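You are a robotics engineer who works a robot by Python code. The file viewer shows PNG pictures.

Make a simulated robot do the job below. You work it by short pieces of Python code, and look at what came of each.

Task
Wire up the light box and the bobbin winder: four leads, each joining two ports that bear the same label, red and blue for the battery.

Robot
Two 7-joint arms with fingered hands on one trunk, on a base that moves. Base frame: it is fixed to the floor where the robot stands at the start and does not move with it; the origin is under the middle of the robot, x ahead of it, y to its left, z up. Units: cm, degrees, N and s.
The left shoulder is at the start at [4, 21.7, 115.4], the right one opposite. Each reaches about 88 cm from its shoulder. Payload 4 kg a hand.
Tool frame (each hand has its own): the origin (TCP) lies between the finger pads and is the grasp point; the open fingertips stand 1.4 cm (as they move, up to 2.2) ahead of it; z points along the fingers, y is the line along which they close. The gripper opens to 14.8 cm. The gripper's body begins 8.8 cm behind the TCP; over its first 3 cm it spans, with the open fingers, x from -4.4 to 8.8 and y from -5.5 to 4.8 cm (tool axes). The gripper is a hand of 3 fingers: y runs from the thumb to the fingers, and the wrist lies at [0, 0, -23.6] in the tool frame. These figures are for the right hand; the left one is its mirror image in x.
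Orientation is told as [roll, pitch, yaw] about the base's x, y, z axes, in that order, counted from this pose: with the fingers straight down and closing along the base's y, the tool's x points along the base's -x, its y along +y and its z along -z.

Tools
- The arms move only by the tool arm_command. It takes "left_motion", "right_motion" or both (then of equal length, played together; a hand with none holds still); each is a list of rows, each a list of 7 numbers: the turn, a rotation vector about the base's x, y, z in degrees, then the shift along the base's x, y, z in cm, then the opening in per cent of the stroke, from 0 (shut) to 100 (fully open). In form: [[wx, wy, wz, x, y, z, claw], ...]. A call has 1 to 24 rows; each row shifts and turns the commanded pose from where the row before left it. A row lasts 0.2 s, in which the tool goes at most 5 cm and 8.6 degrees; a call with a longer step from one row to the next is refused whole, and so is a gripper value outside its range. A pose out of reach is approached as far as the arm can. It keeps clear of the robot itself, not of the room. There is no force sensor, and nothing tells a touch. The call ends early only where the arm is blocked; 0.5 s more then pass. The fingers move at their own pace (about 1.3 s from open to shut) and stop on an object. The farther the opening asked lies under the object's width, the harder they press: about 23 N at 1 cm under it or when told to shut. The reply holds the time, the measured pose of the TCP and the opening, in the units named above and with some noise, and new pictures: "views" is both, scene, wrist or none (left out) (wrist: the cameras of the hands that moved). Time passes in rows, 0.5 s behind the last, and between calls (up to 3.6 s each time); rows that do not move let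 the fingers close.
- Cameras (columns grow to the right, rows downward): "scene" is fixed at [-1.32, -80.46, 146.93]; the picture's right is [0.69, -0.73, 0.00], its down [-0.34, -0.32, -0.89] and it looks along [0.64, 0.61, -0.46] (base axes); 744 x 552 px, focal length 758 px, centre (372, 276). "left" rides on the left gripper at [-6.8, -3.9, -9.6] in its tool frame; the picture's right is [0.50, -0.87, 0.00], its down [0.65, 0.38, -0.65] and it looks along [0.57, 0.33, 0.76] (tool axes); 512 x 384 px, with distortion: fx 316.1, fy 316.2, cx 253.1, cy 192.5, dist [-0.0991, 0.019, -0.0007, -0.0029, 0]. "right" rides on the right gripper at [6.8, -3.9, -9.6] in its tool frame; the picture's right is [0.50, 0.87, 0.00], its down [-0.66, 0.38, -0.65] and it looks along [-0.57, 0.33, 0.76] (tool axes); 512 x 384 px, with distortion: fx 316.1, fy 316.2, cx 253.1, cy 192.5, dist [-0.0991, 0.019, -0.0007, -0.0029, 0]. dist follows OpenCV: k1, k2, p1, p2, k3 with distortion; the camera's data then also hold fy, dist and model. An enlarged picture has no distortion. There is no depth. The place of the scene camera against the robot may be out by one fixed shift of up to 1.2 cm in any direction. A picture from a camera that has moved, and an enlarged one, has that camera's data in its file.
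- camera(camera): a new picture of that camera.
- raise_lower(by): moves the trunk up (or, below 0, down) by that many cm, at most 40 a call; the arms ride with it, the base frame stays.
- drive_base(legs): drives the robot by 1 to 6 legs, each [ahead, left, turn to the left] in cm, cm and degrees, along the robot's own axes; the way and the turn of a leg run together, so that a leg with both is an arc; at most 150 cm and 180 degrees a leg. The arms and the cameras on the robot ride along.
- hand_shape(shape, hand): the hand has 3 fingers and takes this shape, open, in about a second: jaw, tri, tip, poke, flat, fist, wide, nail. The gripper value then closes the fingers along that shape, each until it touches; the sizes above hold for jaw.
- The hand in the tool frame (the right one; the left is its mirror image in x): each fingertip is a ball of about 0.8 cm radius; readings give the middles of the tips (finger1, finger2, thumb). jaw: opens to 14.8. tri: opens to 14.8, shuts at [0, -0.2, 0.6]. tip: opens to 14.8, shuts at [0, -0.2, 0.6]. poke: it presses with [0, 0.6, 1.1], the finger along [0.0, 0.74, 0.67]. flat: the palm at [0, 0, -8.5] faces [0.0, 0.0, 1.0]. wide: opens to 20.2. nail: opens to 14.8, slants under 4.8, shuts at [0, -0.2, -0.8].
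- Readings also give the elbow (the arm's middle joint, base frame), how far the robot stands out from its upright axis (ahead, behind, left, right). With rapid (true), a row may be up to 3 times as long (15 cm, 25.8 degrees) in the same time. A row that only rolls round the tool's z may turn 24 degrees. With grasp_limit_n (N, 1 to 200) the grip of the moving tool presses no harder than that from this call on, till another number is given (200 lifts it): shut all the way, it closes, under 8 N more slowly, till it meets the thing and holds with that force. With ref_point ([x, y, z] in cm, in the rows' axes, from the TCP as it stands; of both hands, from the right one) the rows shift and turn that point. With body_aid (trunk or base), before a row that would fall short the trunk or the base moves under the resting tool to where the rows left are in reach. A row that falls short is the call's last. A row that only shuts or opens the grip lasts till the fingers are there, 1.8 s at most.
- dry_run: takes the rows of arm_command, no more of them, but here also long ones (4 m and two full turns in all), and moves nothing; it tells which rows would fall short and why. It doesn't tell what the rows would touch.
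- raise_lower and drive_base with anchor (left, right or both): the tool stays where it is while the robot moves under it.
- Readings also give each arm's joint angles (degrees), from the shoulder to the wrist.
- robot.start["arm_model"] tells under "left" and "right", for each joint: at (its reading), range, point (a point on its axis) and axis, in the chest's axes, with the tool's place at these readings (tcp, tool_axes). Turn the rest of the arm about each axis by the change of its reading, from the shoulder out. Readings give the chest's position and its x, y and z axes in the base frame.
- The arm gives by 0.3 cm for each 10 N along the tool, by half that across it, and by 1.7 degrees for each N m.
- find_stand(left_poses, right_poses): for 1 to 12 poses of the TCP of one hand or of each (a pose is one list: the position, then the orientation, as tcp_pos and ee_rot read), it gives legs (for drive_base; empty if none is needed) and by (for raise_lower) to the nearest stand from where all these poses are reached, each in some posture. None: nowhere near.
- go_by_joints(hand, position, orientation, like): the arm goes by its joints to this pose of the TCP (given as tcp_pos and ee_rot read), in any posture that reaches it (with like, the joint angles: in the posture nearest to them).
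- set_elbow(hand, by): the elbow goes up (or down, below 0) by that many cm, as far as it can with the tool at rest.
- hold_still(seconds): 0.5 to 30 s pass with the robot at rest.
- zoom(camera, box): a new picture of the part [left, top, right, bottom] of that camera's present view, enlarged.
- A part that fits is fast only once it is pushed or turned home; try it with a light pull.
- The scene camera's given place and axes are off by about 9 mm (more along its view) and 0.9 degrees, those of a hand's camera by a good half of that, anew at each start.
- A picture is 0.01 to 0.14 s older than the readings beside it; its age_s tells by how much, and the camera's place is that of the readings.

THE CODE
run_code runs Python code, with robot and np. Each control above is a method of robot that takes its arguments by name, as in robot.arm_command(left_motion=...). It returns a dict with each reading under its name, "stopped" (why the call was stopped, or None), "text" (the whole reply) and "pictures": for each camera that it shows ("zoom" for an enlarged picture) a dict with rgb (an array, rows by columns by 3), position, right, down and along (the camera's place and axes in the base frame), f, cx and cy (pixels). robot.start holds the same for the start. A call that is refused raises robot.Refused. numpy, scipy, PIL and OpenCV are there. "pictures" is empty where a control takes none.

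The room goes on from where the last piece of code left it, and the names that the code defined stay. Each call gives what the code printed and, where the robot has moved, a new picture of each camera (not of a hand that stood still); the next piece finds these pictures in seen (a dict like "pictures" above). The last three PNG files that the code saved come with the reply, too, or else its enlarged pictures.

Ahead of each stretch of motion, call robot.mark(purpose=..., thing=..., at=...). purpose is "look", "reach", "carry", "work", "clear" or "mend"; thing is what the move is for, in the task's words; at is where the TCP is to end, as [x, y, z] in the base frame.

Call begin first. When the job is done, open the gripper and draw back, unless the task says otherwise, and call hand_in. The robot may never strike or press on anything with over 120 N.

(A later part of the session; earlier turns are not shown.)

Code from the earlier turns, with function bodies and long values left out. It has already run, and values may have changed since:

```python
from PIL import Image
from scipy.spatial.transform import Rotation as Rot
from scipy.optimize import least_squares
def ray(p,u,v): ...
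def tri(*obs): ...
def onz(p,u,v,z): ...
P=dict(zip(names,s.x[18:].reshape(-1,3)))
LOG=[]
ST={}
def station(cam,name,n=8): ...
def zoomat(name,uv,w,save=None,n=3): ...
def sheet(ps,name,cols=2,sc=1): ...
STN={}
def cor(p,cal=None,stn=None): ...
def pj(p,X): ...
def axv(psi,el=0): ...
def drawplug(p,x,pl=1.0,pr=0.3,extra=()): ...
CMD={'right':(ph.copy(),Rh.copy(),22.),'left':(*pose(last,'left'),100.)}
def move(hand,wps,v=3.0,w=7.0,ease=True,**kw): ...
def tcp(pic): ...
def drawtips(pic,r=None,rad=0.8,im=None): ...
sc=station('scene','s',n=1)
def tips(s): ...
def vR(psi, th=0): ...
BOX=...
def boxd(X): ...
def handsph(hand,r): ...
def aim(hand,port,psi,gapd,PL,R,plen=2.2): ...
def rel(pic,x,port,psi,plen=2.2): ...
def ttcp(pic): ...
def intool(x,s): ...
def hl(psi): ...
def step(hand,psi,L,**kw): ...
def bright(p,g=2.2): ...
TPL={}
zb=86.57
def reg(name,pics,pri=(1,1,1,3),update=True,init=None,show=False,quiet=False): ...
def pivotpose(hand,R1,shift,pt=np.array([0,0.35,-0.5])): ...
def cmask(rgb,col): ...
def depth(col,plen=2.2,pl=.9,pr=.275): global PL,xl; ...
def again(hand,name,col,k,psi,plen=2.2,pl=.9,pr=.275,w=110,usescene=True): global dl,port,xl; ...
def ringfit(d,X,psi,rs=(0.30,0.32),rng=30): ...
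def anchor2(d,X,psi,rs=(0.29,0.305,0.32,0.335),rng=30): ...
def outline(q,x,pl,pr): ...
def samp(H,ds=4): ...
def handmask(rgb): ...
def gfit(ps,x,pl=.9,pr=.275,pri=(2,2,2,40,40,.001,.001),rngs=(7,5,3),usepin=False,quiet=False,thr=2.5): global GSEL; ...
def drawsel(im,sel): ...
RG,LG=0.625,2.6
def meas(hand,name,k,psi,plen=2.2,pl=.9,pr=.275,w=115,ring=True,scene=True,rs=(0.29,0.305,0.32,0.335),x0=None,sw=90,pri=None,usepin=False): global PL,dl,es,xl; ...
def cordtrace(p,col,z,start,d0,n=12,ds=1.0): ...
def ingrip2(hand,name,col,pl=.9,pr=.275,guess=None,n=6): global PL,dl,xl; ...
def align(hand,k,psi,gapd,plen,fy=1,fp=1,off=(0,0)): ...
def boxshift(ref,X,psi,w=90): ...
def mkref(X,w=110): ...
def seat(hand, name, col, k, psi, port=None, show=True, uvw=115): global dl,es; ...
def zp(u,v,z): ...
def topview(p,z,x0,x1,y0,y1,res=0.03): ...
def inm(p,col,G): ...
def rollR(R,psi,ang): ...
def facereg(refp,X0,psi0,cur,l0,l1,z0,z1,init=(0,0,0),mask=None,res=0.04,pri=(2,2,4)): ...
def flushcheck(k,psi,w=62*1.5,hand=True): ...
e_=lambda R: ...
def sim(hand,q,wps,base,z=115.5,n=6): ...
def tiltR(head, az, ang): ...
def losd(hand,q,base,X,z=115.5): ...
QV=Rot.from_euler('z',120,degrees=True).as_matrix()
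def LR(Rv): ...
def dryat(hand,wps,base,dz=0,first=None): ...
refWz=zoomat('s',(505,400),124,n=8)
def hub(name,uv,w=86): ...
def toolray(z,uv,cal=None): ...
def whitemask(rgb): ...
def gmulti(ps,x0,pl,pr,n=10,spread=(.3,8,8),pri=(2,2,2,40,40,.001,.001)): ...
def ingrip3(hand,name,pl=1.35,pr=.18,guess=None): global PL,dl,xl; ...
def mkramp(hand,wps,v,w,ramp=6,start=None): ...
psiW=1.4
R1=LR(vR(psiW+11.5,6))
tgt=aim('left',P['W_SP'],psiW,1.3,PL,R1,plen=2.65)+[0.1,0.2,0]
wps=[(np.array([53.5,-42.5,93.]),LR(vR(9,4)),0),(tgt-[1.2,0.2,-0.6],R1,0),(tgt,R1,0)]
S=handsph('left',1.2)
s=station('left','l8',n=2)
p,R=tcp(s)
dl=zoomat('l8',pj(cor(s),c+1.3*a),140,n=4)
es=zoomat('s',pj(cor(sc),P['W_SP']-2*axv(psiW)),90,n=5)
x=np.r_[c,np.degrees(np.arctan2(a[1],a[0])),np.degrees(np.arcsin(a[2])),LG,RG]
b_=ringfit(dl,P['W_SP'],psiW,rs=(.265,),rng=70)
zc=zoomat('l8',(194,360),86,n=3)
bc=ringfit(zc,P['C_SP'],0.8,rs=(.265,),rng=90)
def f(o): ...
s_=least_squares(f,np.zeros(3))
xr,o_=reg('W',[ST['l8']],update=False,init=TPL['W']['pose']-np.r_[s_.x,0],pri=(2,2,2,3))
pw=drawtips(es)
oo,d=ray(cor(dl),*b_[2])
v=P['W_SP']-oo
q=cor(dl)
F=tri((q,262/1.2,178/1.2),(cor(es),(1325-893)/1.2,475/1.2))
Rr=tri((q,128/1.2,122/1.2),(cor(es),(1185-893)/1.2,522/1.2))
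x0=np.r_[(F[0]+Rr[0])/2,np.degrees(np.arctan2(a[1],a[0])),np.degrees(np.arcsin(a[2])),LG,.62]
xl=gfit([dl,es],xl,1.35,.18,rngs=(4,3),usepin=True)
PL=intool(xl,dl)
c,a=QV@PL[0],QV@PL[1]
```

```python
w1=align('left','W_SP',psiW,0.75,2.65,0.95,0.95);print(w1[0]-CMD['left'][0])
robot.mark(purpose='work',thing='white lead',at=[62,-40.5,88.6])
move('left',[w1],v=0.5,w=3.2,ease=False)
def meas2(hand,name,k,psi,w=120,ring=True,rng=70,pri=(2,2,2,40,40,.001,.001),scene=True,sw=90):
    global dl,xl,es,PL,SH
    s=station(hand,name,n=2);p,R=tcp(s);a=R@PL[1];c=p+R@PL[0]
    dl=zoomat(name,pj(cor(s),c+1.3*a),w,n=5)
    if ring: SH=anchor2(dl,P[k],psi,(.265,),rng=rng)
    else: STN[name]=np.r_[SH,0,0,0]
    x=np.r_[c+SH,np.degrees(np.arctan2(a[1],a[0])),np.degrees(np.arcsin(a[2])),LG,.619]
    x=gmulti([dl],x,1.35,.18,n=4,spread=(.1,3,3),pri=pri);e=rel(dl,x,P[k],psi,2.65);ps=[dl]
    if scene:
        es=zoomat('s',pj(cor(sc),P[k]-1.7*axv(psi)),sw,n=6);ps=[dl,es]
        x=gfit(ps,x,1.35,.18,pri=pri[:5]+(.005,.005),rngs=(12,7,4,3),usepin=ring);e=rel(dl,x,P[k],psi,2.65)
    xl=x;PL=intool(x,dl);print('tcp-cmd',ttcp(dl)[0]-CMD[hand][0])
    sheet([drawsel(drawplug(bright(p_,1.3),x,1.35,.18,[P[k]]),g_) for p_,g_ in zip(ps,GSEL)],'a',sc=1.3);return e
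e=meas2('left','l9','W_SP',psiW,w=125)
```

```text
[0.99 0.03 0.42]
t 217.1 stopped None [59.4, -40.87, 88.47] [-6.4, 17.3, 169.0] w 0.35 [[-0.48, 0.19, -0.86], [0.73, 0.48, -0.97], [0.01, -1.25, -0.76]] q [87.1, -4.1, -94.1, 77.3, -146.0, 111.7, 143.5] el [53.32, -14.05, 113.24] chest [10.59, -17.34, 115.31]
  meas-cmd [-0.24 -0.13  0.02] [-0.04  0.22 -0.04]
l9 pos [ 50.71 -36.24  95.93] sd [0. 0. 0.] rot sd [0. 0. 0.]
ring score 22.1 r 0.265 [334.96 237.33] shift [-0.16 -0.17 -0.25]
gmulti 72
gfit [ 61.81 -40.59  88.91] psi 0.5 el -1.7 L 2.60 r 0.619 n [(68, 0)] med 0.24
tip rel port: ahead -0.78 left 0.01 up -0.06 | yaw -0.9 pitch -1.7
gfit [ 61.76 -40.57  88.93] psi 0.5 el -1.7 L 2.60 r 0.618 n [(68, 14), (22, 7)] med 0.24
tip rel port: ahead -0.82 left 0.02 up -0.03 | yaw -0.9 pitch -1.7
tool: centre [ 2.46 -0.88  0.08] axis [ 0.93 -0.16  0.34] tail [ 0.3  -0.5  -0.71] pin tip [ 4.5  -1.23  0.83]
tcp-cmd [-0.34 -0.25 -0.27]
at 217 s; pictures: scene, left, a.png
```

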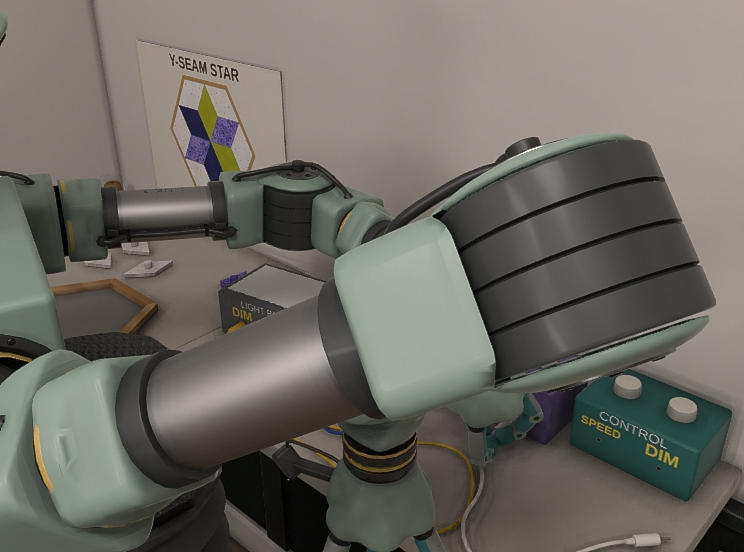

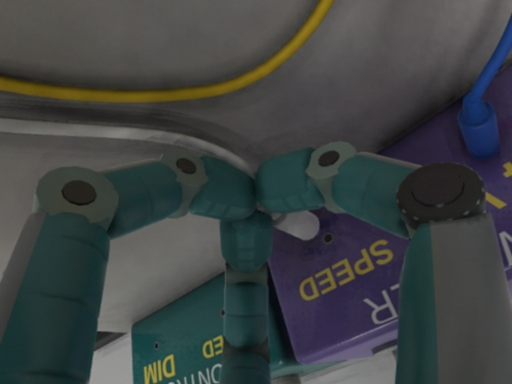

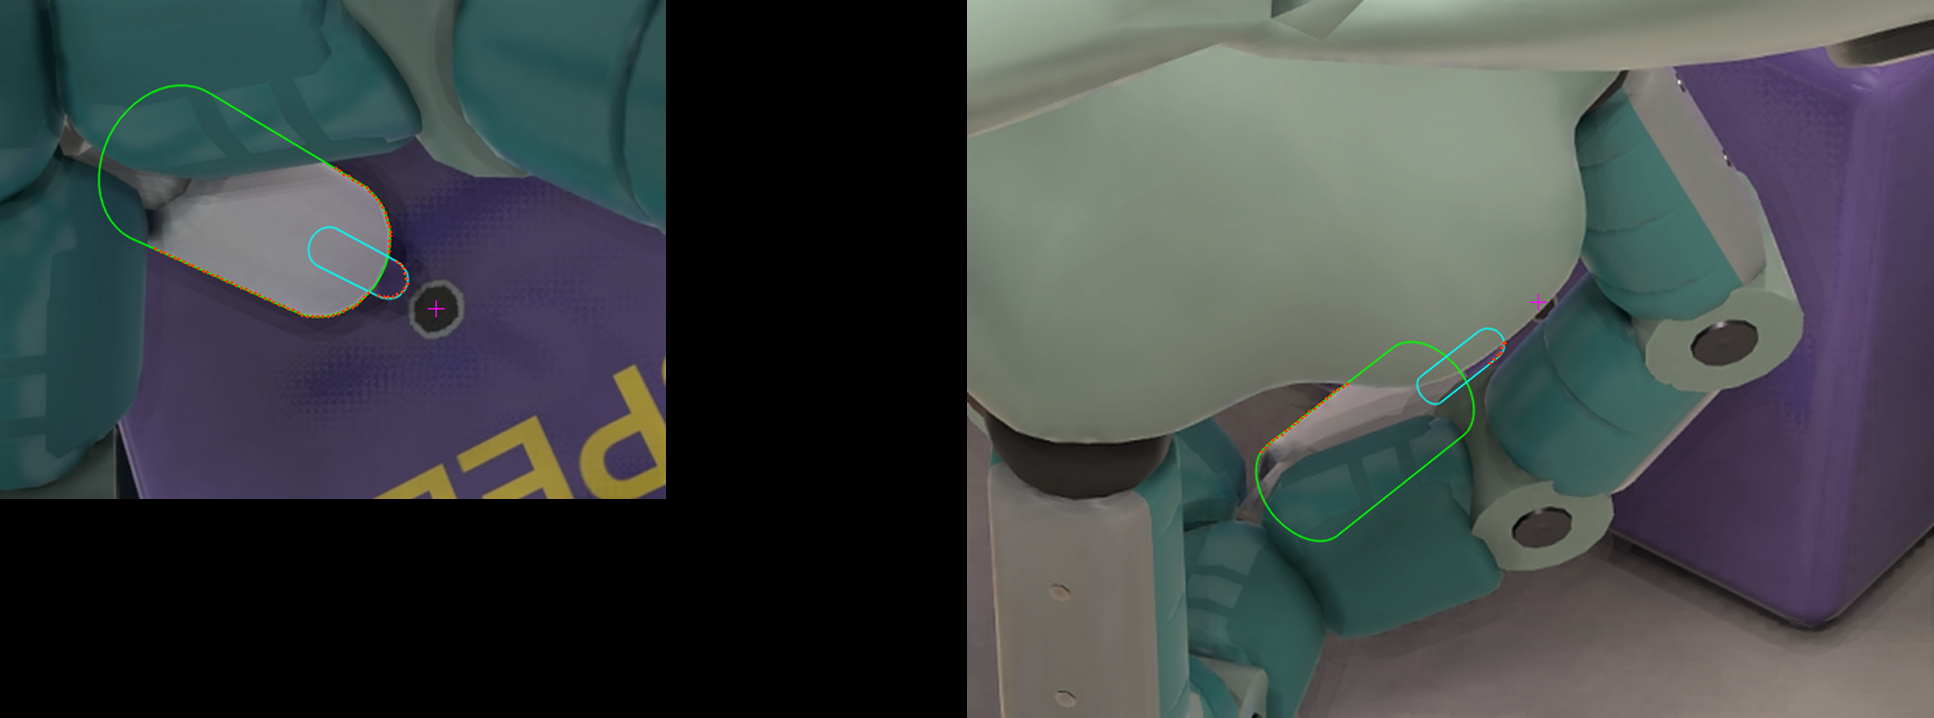

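```python
XW=P['W_SP']+[0.1,-3.9,3.5];refW=mkref(XW)
step('left',psiW,[(0.3,-0.01,0.02),(0.3,0,0.01),(0.25,0,0),(0.2,0,0),(0.25,-0.02,-0.04),(0.25,-0.02,-0.05)])
e=meas2('left','l10','W_SP',psiW,ring=False,pri=(2,2,2,4,4,.001,.001))
```

```text
t 218.9 stopped None [60.97, -40.83, 88.39] [-6.4, 17.2, 169.0] w 0.35 [[-0.48, 0.19, -0.86], [0.73, 0.48, -0.97], [0.01, -1.25, -0.76]] q [87.1, -4.0, -94.0, 74.1, -145.4, 110.3, 141.1] el [53.32, -14.05, 113.24] chest [10.56, -17.34, 115.31]
  meas-cmd [-0.22 -0.08 -0.  ] [-0.02  0.32 -0.04]
l10 pos [ 52.25 -36.2   95.92] sd [0. 0. 0.] rot sd [0. 0. 0.]
gmulti 70
gfit [ 63.29 -40.54  88.92] psi 1.3 el -0.7 L 2.60 r 0.619 n [(70, 0)] med 0.23
tip rel port: ahead 0.70 left 0.06 up 0.00 | yaw -0.1 pitch -0.7
gfit [ 63.36 -40.56  88.89] psi 1.3 el -0.8 L 2.60 r 0.622 n [(70, 0), (27, 0)] med 0.25
tip rel port: ahead 0.77 left 0.03 up -0.03 | yaw -0.1 pitch -0.8
tool: centre [ 2.5  -0.86  0.13] axis [ 0.93 -0.18  0.33] tail [ 0.34 -0.44 -0.63] pin tip [ 4.54 -1.25  0.85]
tcp-cmd [-0.35 -0.2  -0.22]
at 219 s; pictures: scene, left, a.png
```

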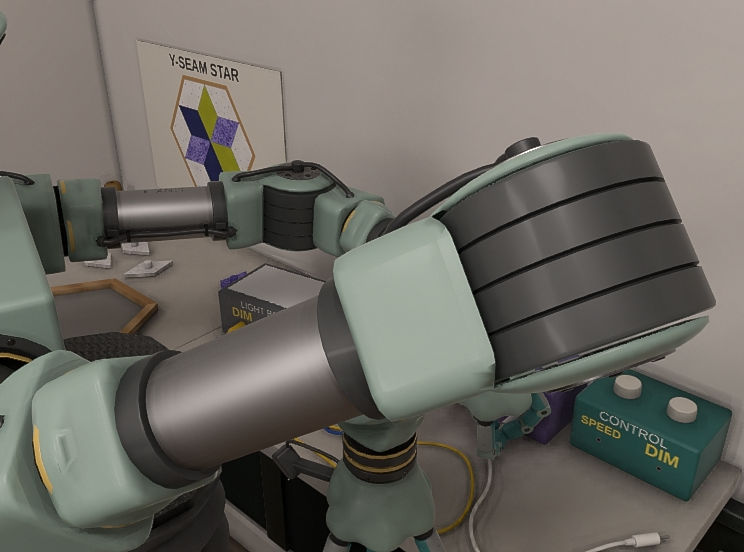

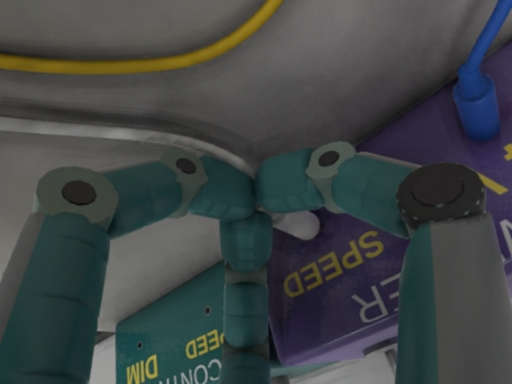

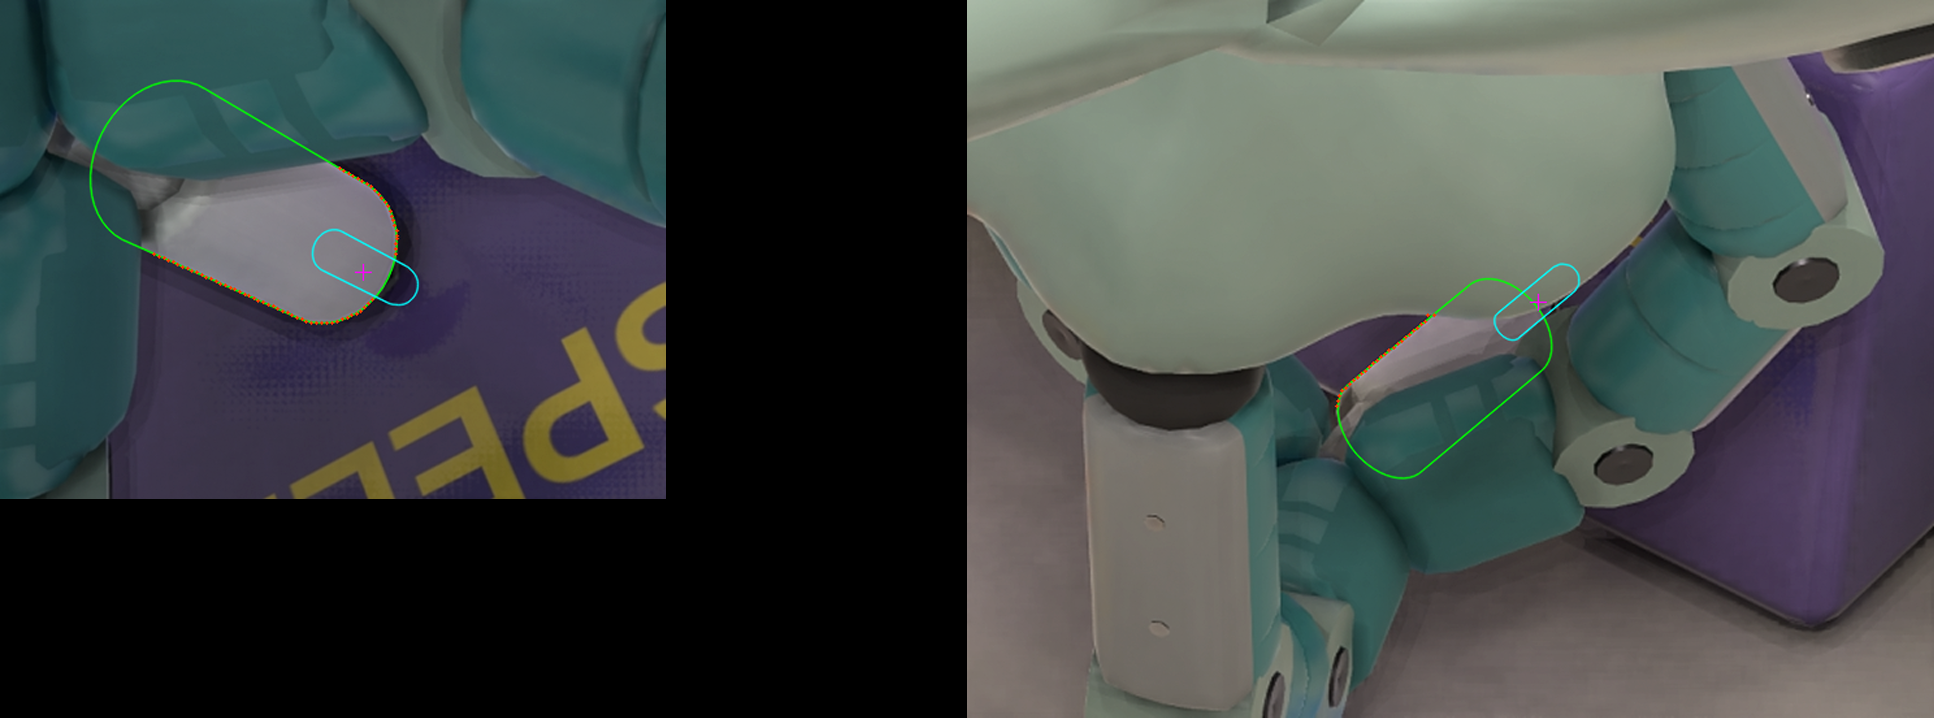

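```python
h,l,u=hl(psiW);p,R,c=CMD['left'];R2=Rot.from_euler('z',-4,degrees=True).as_matrix()@R
w1=pivotpose('left',R2,1.2*h,pt=np.array([0.34,-0.44,-0.63]))
S=handsph('right',1.0);print({k:round(float((d-S[:,3]).min()),2) for k,d in boxd(w1[0]+[-.35,-.2,-.22]-0.3*h+S[:,:3]@(R2@QV.T).T).items()})
move('left',[w1],v=0.22,w=1.2,ease=False)
e=meas2('left','l11','W_SP',psiW,ring=False,pri=(2,2,2,2,2,.001,.001))
cur=boxshift(refW,P['W_SP']+[0.1,-3.9,-2.3],psiW)
```

```text
{'LB': 23.48, 'B': 9.97, 'W': 0.18, 'C': 2.9, 'wall': 12.14, 'spool': 7.68}
t 220.4 stopped None [61.91, -40.81, 88.36] [-6.7, 17.1, 165.0] w 0.3 [[-0.46, 0.33, -0.74], [0.82, 0.52, -0.99], [0.01, -1.25, -0.76]] q [87.1, -3.4, -94.0, 73.1, -144.4, 108.2, 136.8] el [53.23, -13.58, 113.28] chest [10.3, -17.16, 115.11]
  meas-cmd [-0.46 -0.1  -0.03] [0.3  0.34 0.05]
l11 pos [ 53.55 -35.63  96.06] sd [0. 0. 0.] rot sd [0. 0. 0.]
gmulti 68
gfit [ 64.09 -40.57  89.03] psi 0.7 el -0.9 L 2.60 r 0.619 n [(69, 0)] med 0.23
tip rel port: ahead 1.51 left -0.03 up 0.10 | yaw -0.7 pitch -0.9
gfit [ 64.34 -40.68  88.89] psi 0.7 el -0.8 L 2.60 r 0.631 n [(69, 0), (24, 0)] med 0.24
tip rel port: ahead 1.75 left -0.14 up -0.03 | yaw -0.7 pitch -0.8
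tool: centre [ 2.47 -0.87  0.22] axis [ 0.92 -0.23  0.33] tail [ 0.33 -0.33 -0.54] pin tip [ 4.48 -1.39  0.95]
tcp-cmd [-0.57 -0.22 -0.11]
box px shift [ 19 -10] corr 0.88 cm [ 0.47 -0.1   0.  ]
at 220 s; pictures: scene, left, a.png
```

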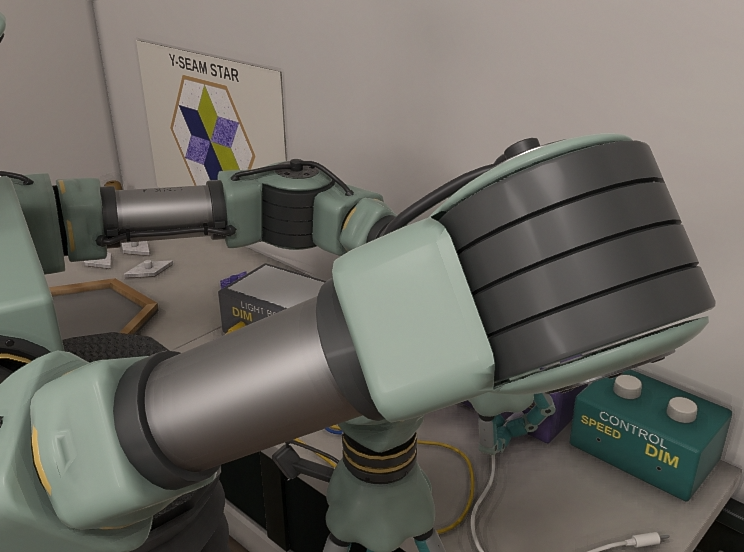

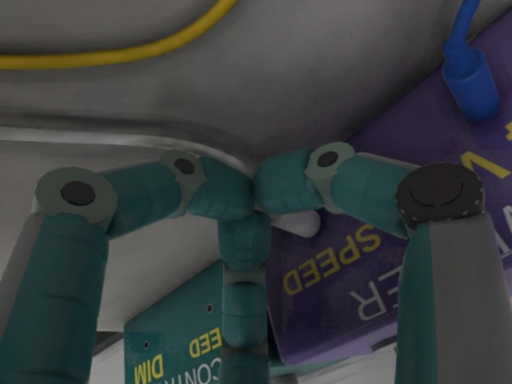

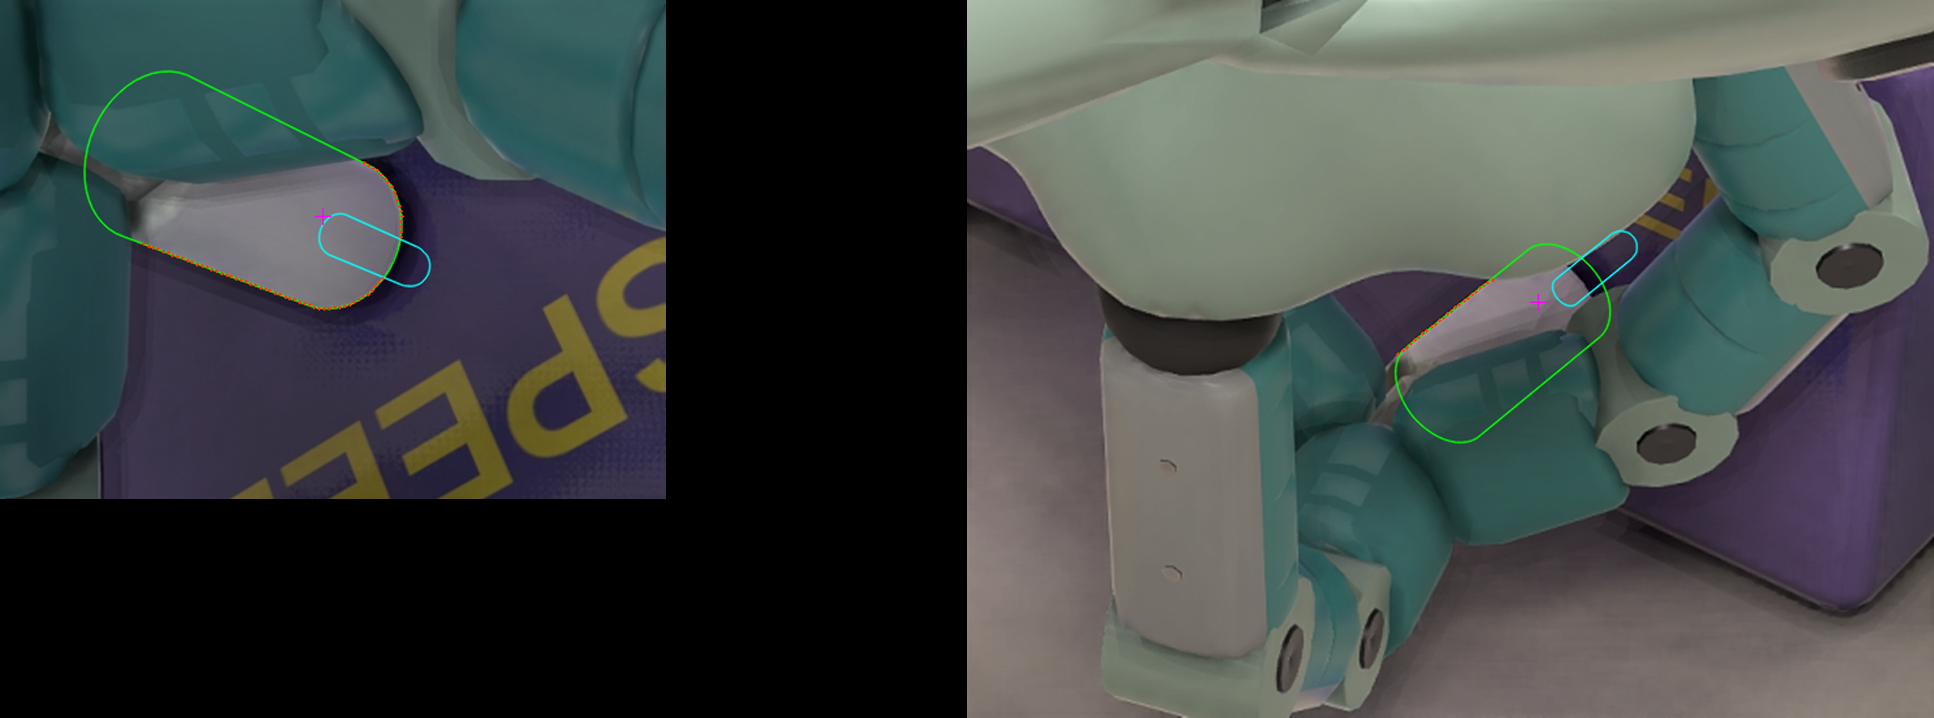

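```python
def gapvia(box,k,st_now,st_ref,dl,x):
    # port of now = reference port + shift of the lettering between two hand pictures
    xa,oa=reg(box,[st_ref[0]],update=False,init=st_ref[1],pri=(2,2,.3,3),quiet=True);xb_,ob_=reg(box,[st_now],update=False,init=xa,pri=(2,2,.3,3))
    X=P[k]+ob_[k]-oa[k];psi=psiW+xb_[3]-xa[3];print('port now',X,'psi %.1f'%psi)
    e=rel(dl,x,X,psi,1.3);v=X-cor(dl)['position'];v/=np.linalg.norm(v);v=np.array(hl(psi))@v
    t=-(e[1]*v[1]+e[2]*v[2])/(v[1]**2+v[2]**2);print('shoulder gap %.2f'%(-(e[0]+t*v[0])),'off-axis',(e+t*v)[1:]);return X,psi
x1=gfit([dl],xl,1.35,.18,pri=(2,2,2,2,2,.001,.001),rngs=(4,3))
X,ps_=gapvia('W','W_SP',ST['l11'],(ST['l9'],np.r_[64.97,-32.6,88.95,1.4]),dl,x1)
sheet([bright(zoomat('l11',(310,228),86,n=6),1.8),bright(zoomat('s',(522,412),124,n=6),1.6)],'a',sc=1.3)
```

```text
gfit [ 64.35 -40.68  88.88] psi 0.8 el -0.8 L 2.60 r 0.631 n [(69, 0)] med 0.24
reg W [ 65.02 -32.59  88.87   1.47] moved [ 0.13  0.07 -0.08 -0.53] rms 0.069 seen 0.63
reg W [ 65.2  -32.64  88.97   3.31] moved [0.31 0.02 0.02 1.31] rms 0.065 seen 0.66
port now [ 65.68 -40.59  88.98] psi 3.2
tip rel port: ahead -0.03 left -0.08 up -0.12 | yaw -2.5 pitch -0.8
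shoulder gap 0.22 off-axis [ 0.01 -0.01]
at 220 s; pictures: a.png
```

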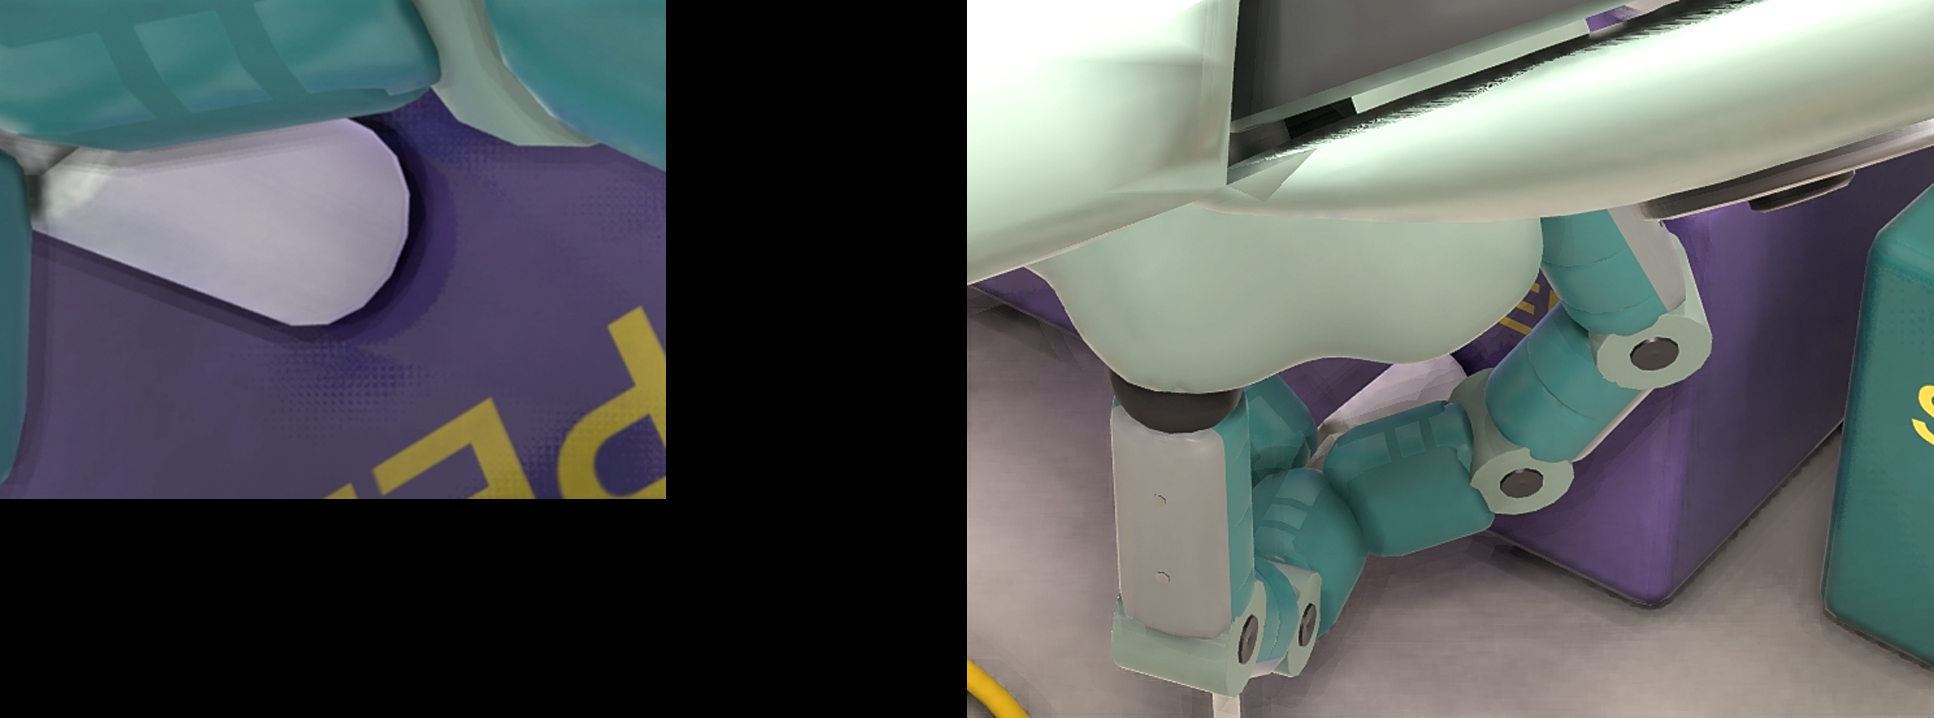

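```python
z5=zoomat('s',(640,440),248,n=3)
full=LOG[-1]['pictures'] if False else None
q=cor(sc)
for n_,uv,z_ in[('W top front right',(548.5,395.5),93.5),('W top rear right',(588.5,361),93.5),('W top rear left',(500,328),93.5),('C top rear right',(731,410),93.5),('C top rear left',(615,364),93.5),('spindle',(548,363),93.8),('guide',(509,357),93.8),('knob1',(628,383),95.4),('knob2',(682,406),95.4)]:
    print(n_,onz(q,*uv,z_))
sheet([bright(refWz,1.4),bright(z5,1.4)],'a')
sheet([topview(ST['l7'],93.6,56,84,-66,-20,res=.04),topview(sc,93.6,56,84,-66,-20,res=.04)],'b',cols=1)
```

```text
W top front right [ 65.41 -44.12  93.5 ]
W top rear right [ 75.16 -43.88  93.5 ]
W top rear left [ 74.17 -31.02  93.5 ]
C top rear right [ 77.25 -60.88  93.5 ]
C top rear left [ 76.82 -46.66  93.5 ]
spindle [ 70.88 -40.6   93.8 ]
guide [ 68.68 -36.25  93.8 ]
knob1 [ 71.47 -50.83  95.4 ]
knob2 [ 71.49 -57.29  95.4 ]
at 220 s; pictures: a.png, b.png
```

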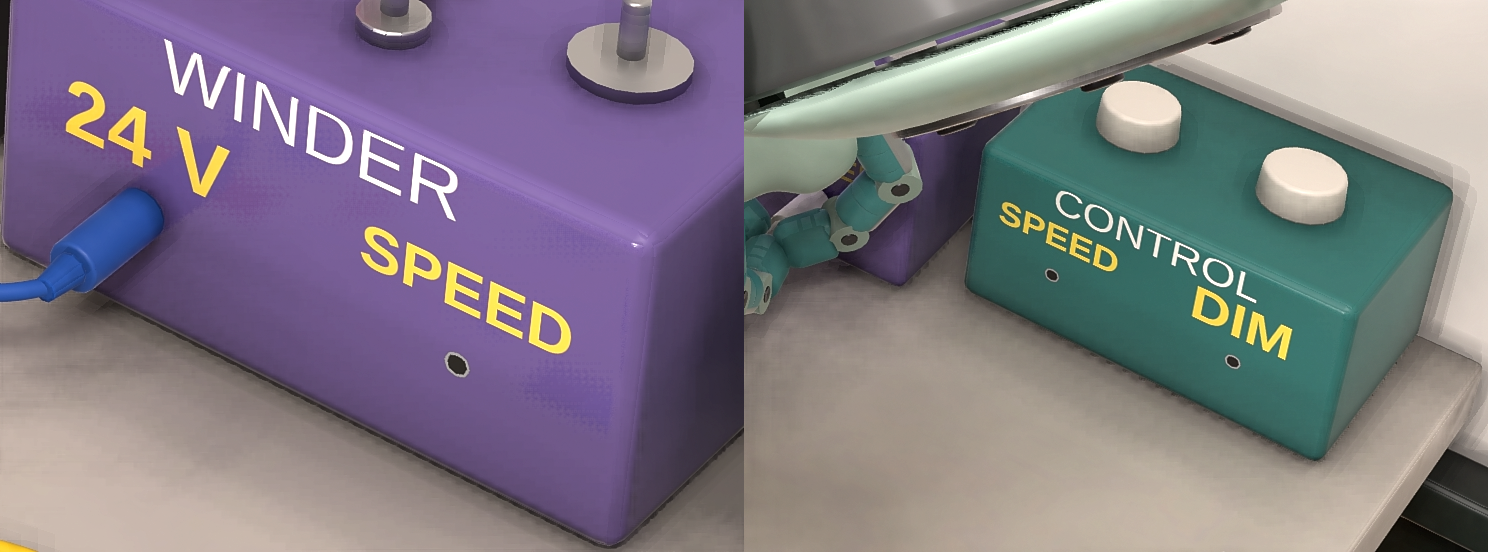

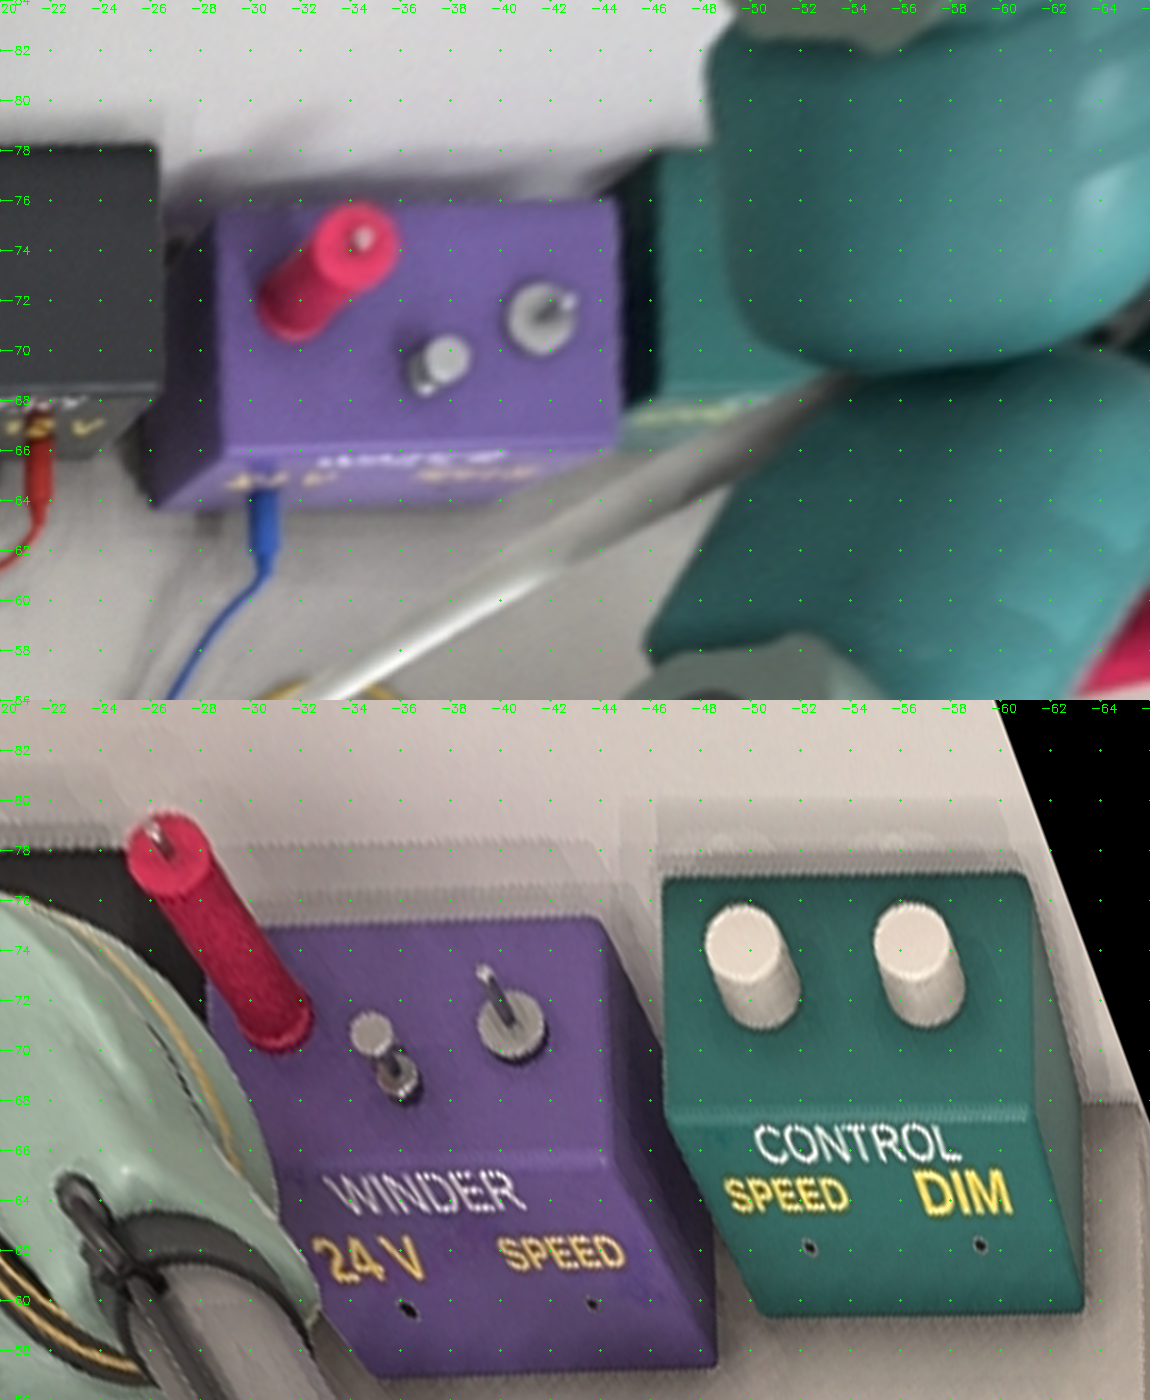

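```python
robot.mark(purpose='work',thing='white lead',at=[63.2,-41,88.4])
h,l,u=hl(4.0);p,R,c=CMD['left'];R2=Rot.from_euler('z',2.5,degrees=True).as_matrix()@R
w1=pivotpose('left',R2,0.9*h-0.22*l,pt=np.array([0.34,-0.44,-0.63]))
move('left',[w1],v=0.3,w=1.2,ease=False)
def gapnow(name,psi0):
    global dl,PL
    s=station('left',name,n=2);STN[name]=np.r_[SH,0,0,0];p,R=tcp(s);a=R@PL[1];c=p+R@PL[0];dl=zoomat(name,pj(cor(s),c+1.3*a),120,n=5)
    x=gmulti([dl],np.r_[c+SH,psi0,-0.5,LG,.619],1.35,.18,n=4,spread=(.1,2,2),pri=(2,2,2,3,3,.001,.001));PL=intool(x,dl)
    global XR0
    xb_,ob_=reg('W',[s],update=False,init=XR0,pri=(2,2,.3,5));XR0=xb_
    X=P['W_SP']+ob_['W_SP']-OA['W_SP'];psi=psiW+xb_[3]-XA[3];print('port now',X,'psi %.1f'%psi)
    e=rel(dl,x,X,psi,1.3);v=X-cor(dl)['position'];v/=np.linalg.norm(v);v=np.array(hl(psi))@v
    t=-(e[1]*v[1]+e[2]*v[2])/(v[1]**2+v[2]**2);print('shoulder gap %.2f'%(-(e[0]+t*v[0])),'off-axis',(e+t*v)[1:])
    sheet([bright(zoomat(name,pj(cor(s),X),86,n=5),1.8),bright(zoomat('s',(528,410),124,n=5),1.5)],'a',sc=1.3)
XA,OA=reg('W',[ST['l9']],update=False,init=np.r_[64.97,-32.6,88.95,1.4],pri=(2,2,.3,3));XR0=np.array([65.4,-32.7,88.97,5.5])
gapnow('l12',4)
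```

```text
t 221.7 stopped None [62.97, -40.99, 88.36] [-6.6, 17.1, 167.3] w 0.29 [[-0.46, 0.33, -0.74], [0.82, 0.52, -0.99], [0.01, -1.25, -0.76]] q [87.0, -4.1, -93.8, 69.7, -144.3, 107.9, 136.5] el [53.14, -13.98, 113.22] chest [10.48, -17.37, 115.18]
  meas-cmd [-0.32 -0.12 -0.03] [ 0.2   0.38 -0.18]
reg W [ 65.02 -32.59  88.87   1.47] moved [ 0.13  0.07 -0.08 -0.53] rms 0.069 seen 0.63
l12 pos [ 54.49 -36.1   96.  ] sd [0. 0. 0.] rot sd [0. 0. 0.]
gmulti 69
gfit [ 65.23 -40.67  89.01] psi 1.6 el -1.7 L 2.60 r 0.619 n [(70, 0)] med 0.20
tool: centre [ 2.29 -0.94 -0.  ] axis [ 0.92 -0.21  0.34] tail [ 0.15 -0.45 -0.79] pin tip [ 4.31 -1.41  0.74]
reg W [ 65.68 -32.75  88.95   5.88] moved [ 0.79 -0.09 -0.    3.88] rms 0.068 seen 0.66
port now [ 66.51 -40.67  88.96] psi 5.8
tip rel port: ahead 0.02 left 0.03 up 0.01 | yaw -4.2 pitch -1.7
shoulder gap -0.06 off-axis [ 0.01 -0.01]
at 222 s; pictures: scene, left, a.png
```

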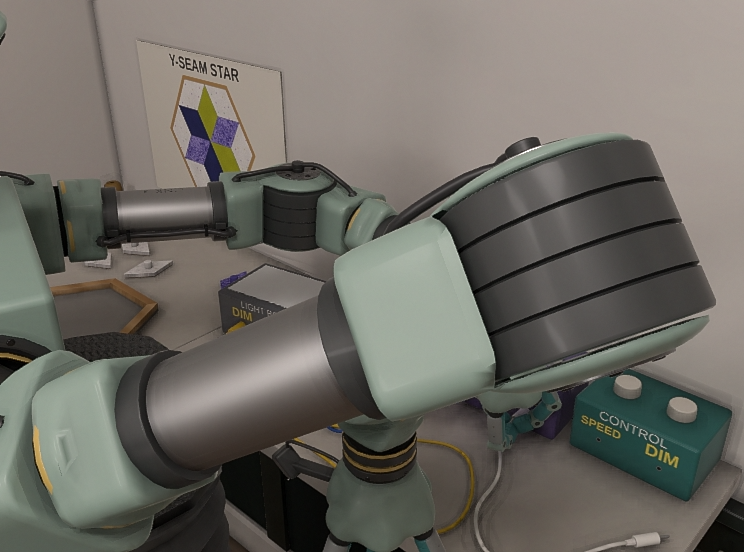

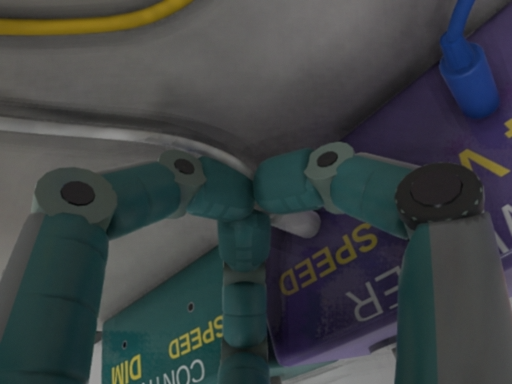

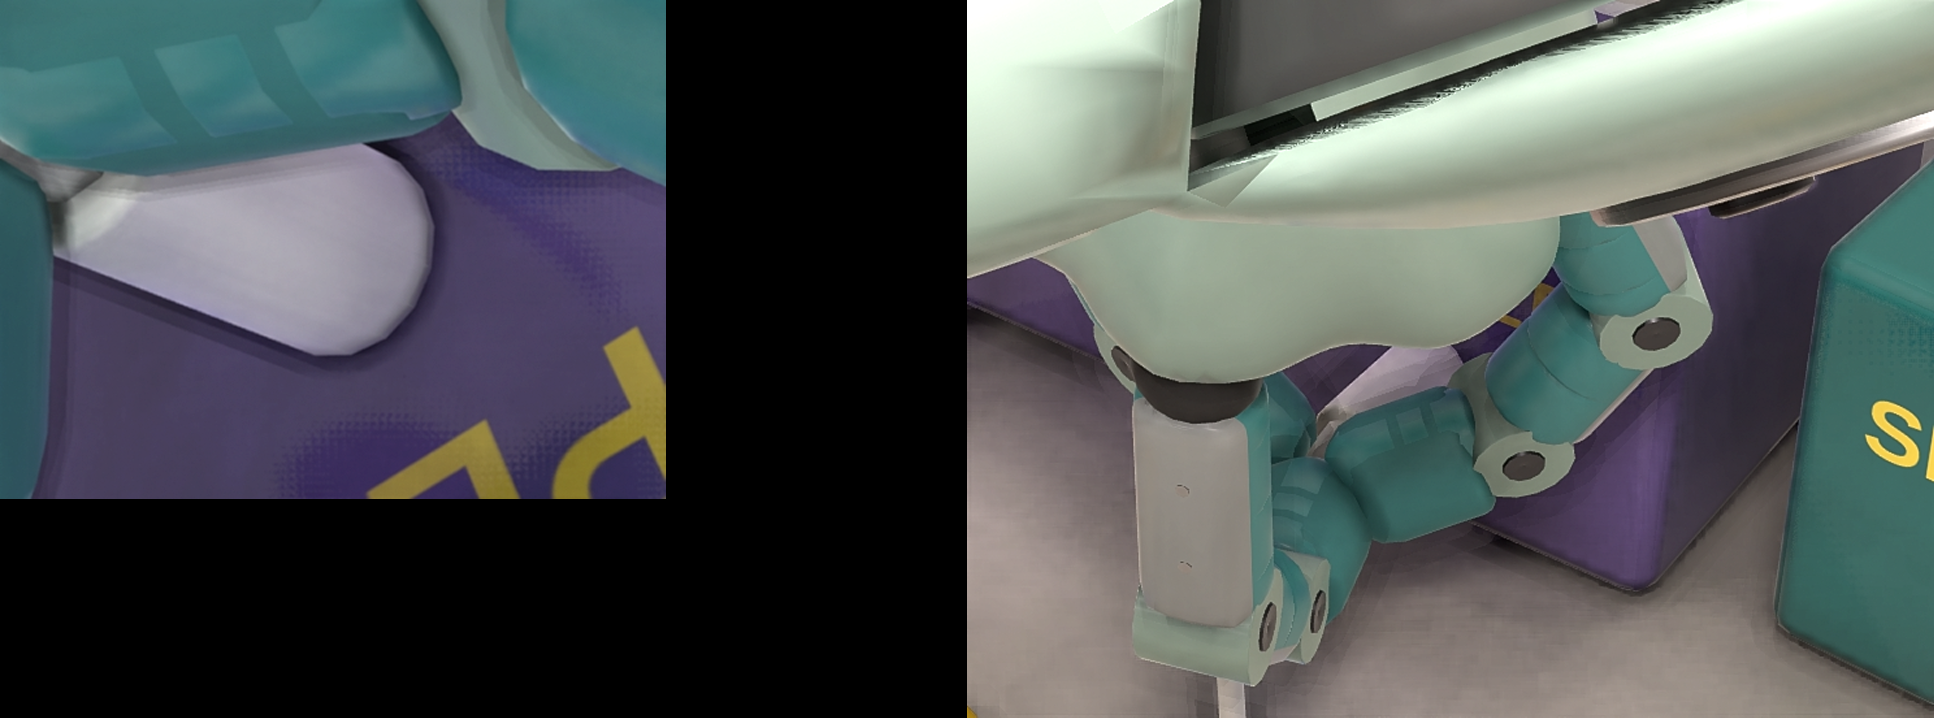

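```python
step('left',5.8,[(-0.2,-0.04,0),(-0.2,-0.04,0),(-0.15,0,0)])
gapnow('l13',3)
```

```text
t 223.0 stopped None [62.73, -40.96, 88.43] [-6.5, 17.3, 167.3] w 0.27 [[-0.46, 0.33, -0.74], [0.81, 0.51, -0.89], [0.01, -1.25, -0.76]] q [87.1, -4.2, -93.9, 70.3, -144.5, 108.3, 137.1] el [53.14, -13.98, 113.22] chest [10.53, -17.24, 115.32]
  meas-cmd [-0.02  0.05  0.04] [ 0.06  0.2  -0.21]
l13 pos [ 54.23 -36.36  95.99] sd [0. 0. 0.] rot sd [0. 0. 0.]
gmulti 74
gfit [ 65.21 -40.88  88.94] psi 2.9 el -0.5 L 2.60 r 0.619 n [(74, 0)] med 0.24
tool: centre [ 2.5  -1.01  0.12] axis [ 0.92 -0.23  0.32] tail [ 0.36 -0.46 -0.63] pin tip [ 4.52 -1.52  0.83]
reg W [ 65.7  -32.93  88.91   5.59] moved [ 0.81 -0.27 -0.04  3.59] rms 0.067 seen 0.66
port now [ 66.49 -40.85  88.92] psi 5.5
tip rel port: ahead 0.03 left 0.03 up 0.01 | yaw -2.6 pitch -0.5
shoulder gap -0.07 off-axis [ 0.01 -0.01]
at 223 s; pictures: scene, a.png
```

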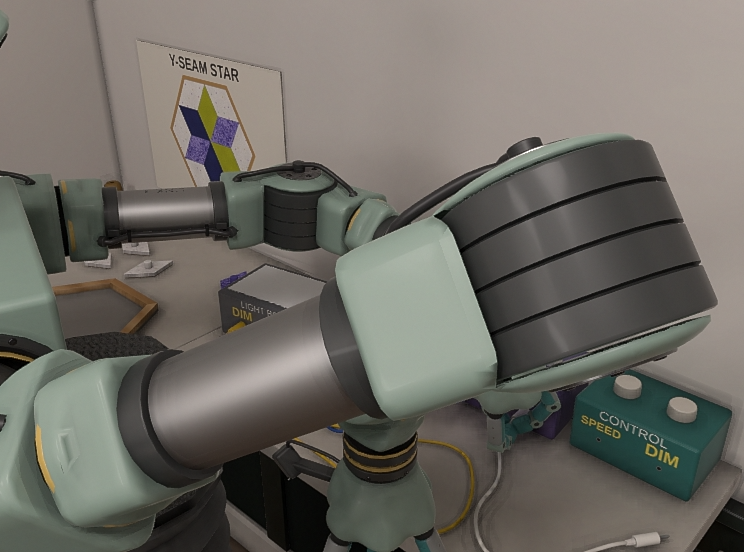

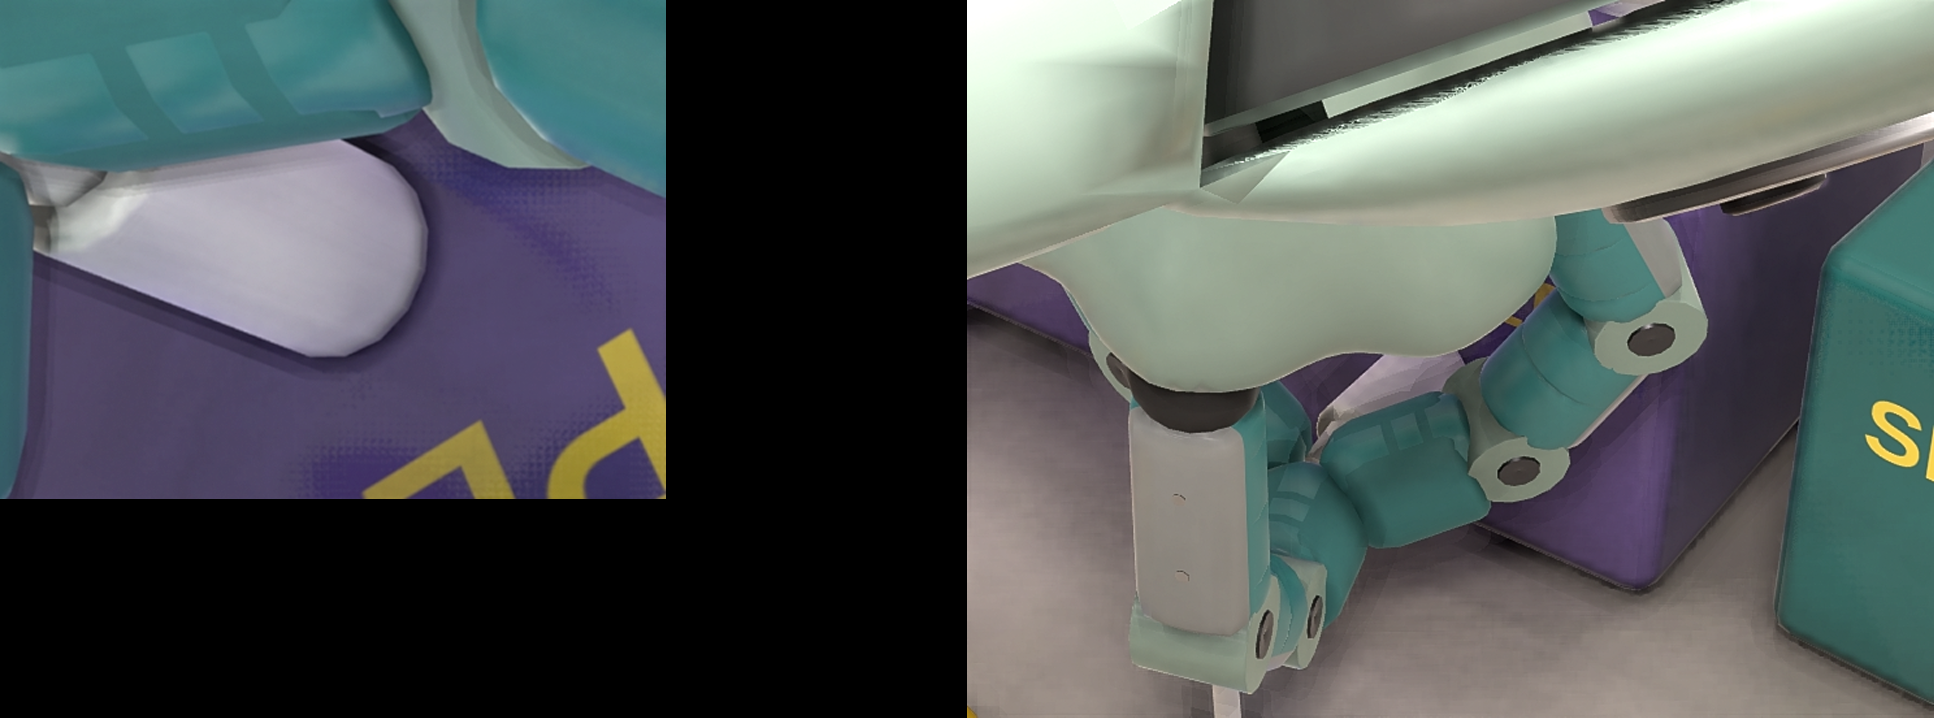

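```python
P['W_SP_old']=P['W_SP'].copy()
BOX['W']=(np.array([65.7,-32.75]),5.6,-12.2,4.2,10,93.6);BOX['C']=(np.array([67.57,-50.11]),0.8,-11.3,3.8,9.7,93.6)
z2=zoomat('s',(630,520),124,n=6);q=cor(z2)
Image.fromarray(bright(z2,1.2)['rgb']).save('a.png')
T=onz(cor(sc),628,543,zb);F=onz(cor(sc),672,538,zb);a=F-T;ps_=np.degrees(np.arctan2(a[1],a[0]));print(T,F,ps_)
w2=gmulti([z2],np.r_[F-2.65*axv(ps_),ps_,0,LG,.62],1.35,.18,n=4,spread=(.15,4,0),pri=(1,1,.001,30,.01,.001,.001))
sheet([drawplug(bright(z2,1.2),w2,1.35,.18),topview(sc,86.3,42,70,-68,-38,res=.05)],'a')
```

```text
[ 57.6  -59.28  86.57] [ 61.36 -62.3   86.57] -38.74433612090985
gmulti 83
gfit [ 59.32 -60.42  86.55] psi -35.8 el 0.0 L 2.60 r 0.613 n [(89, 0)] med 0.24
at 223 s; pictures: a.png
```

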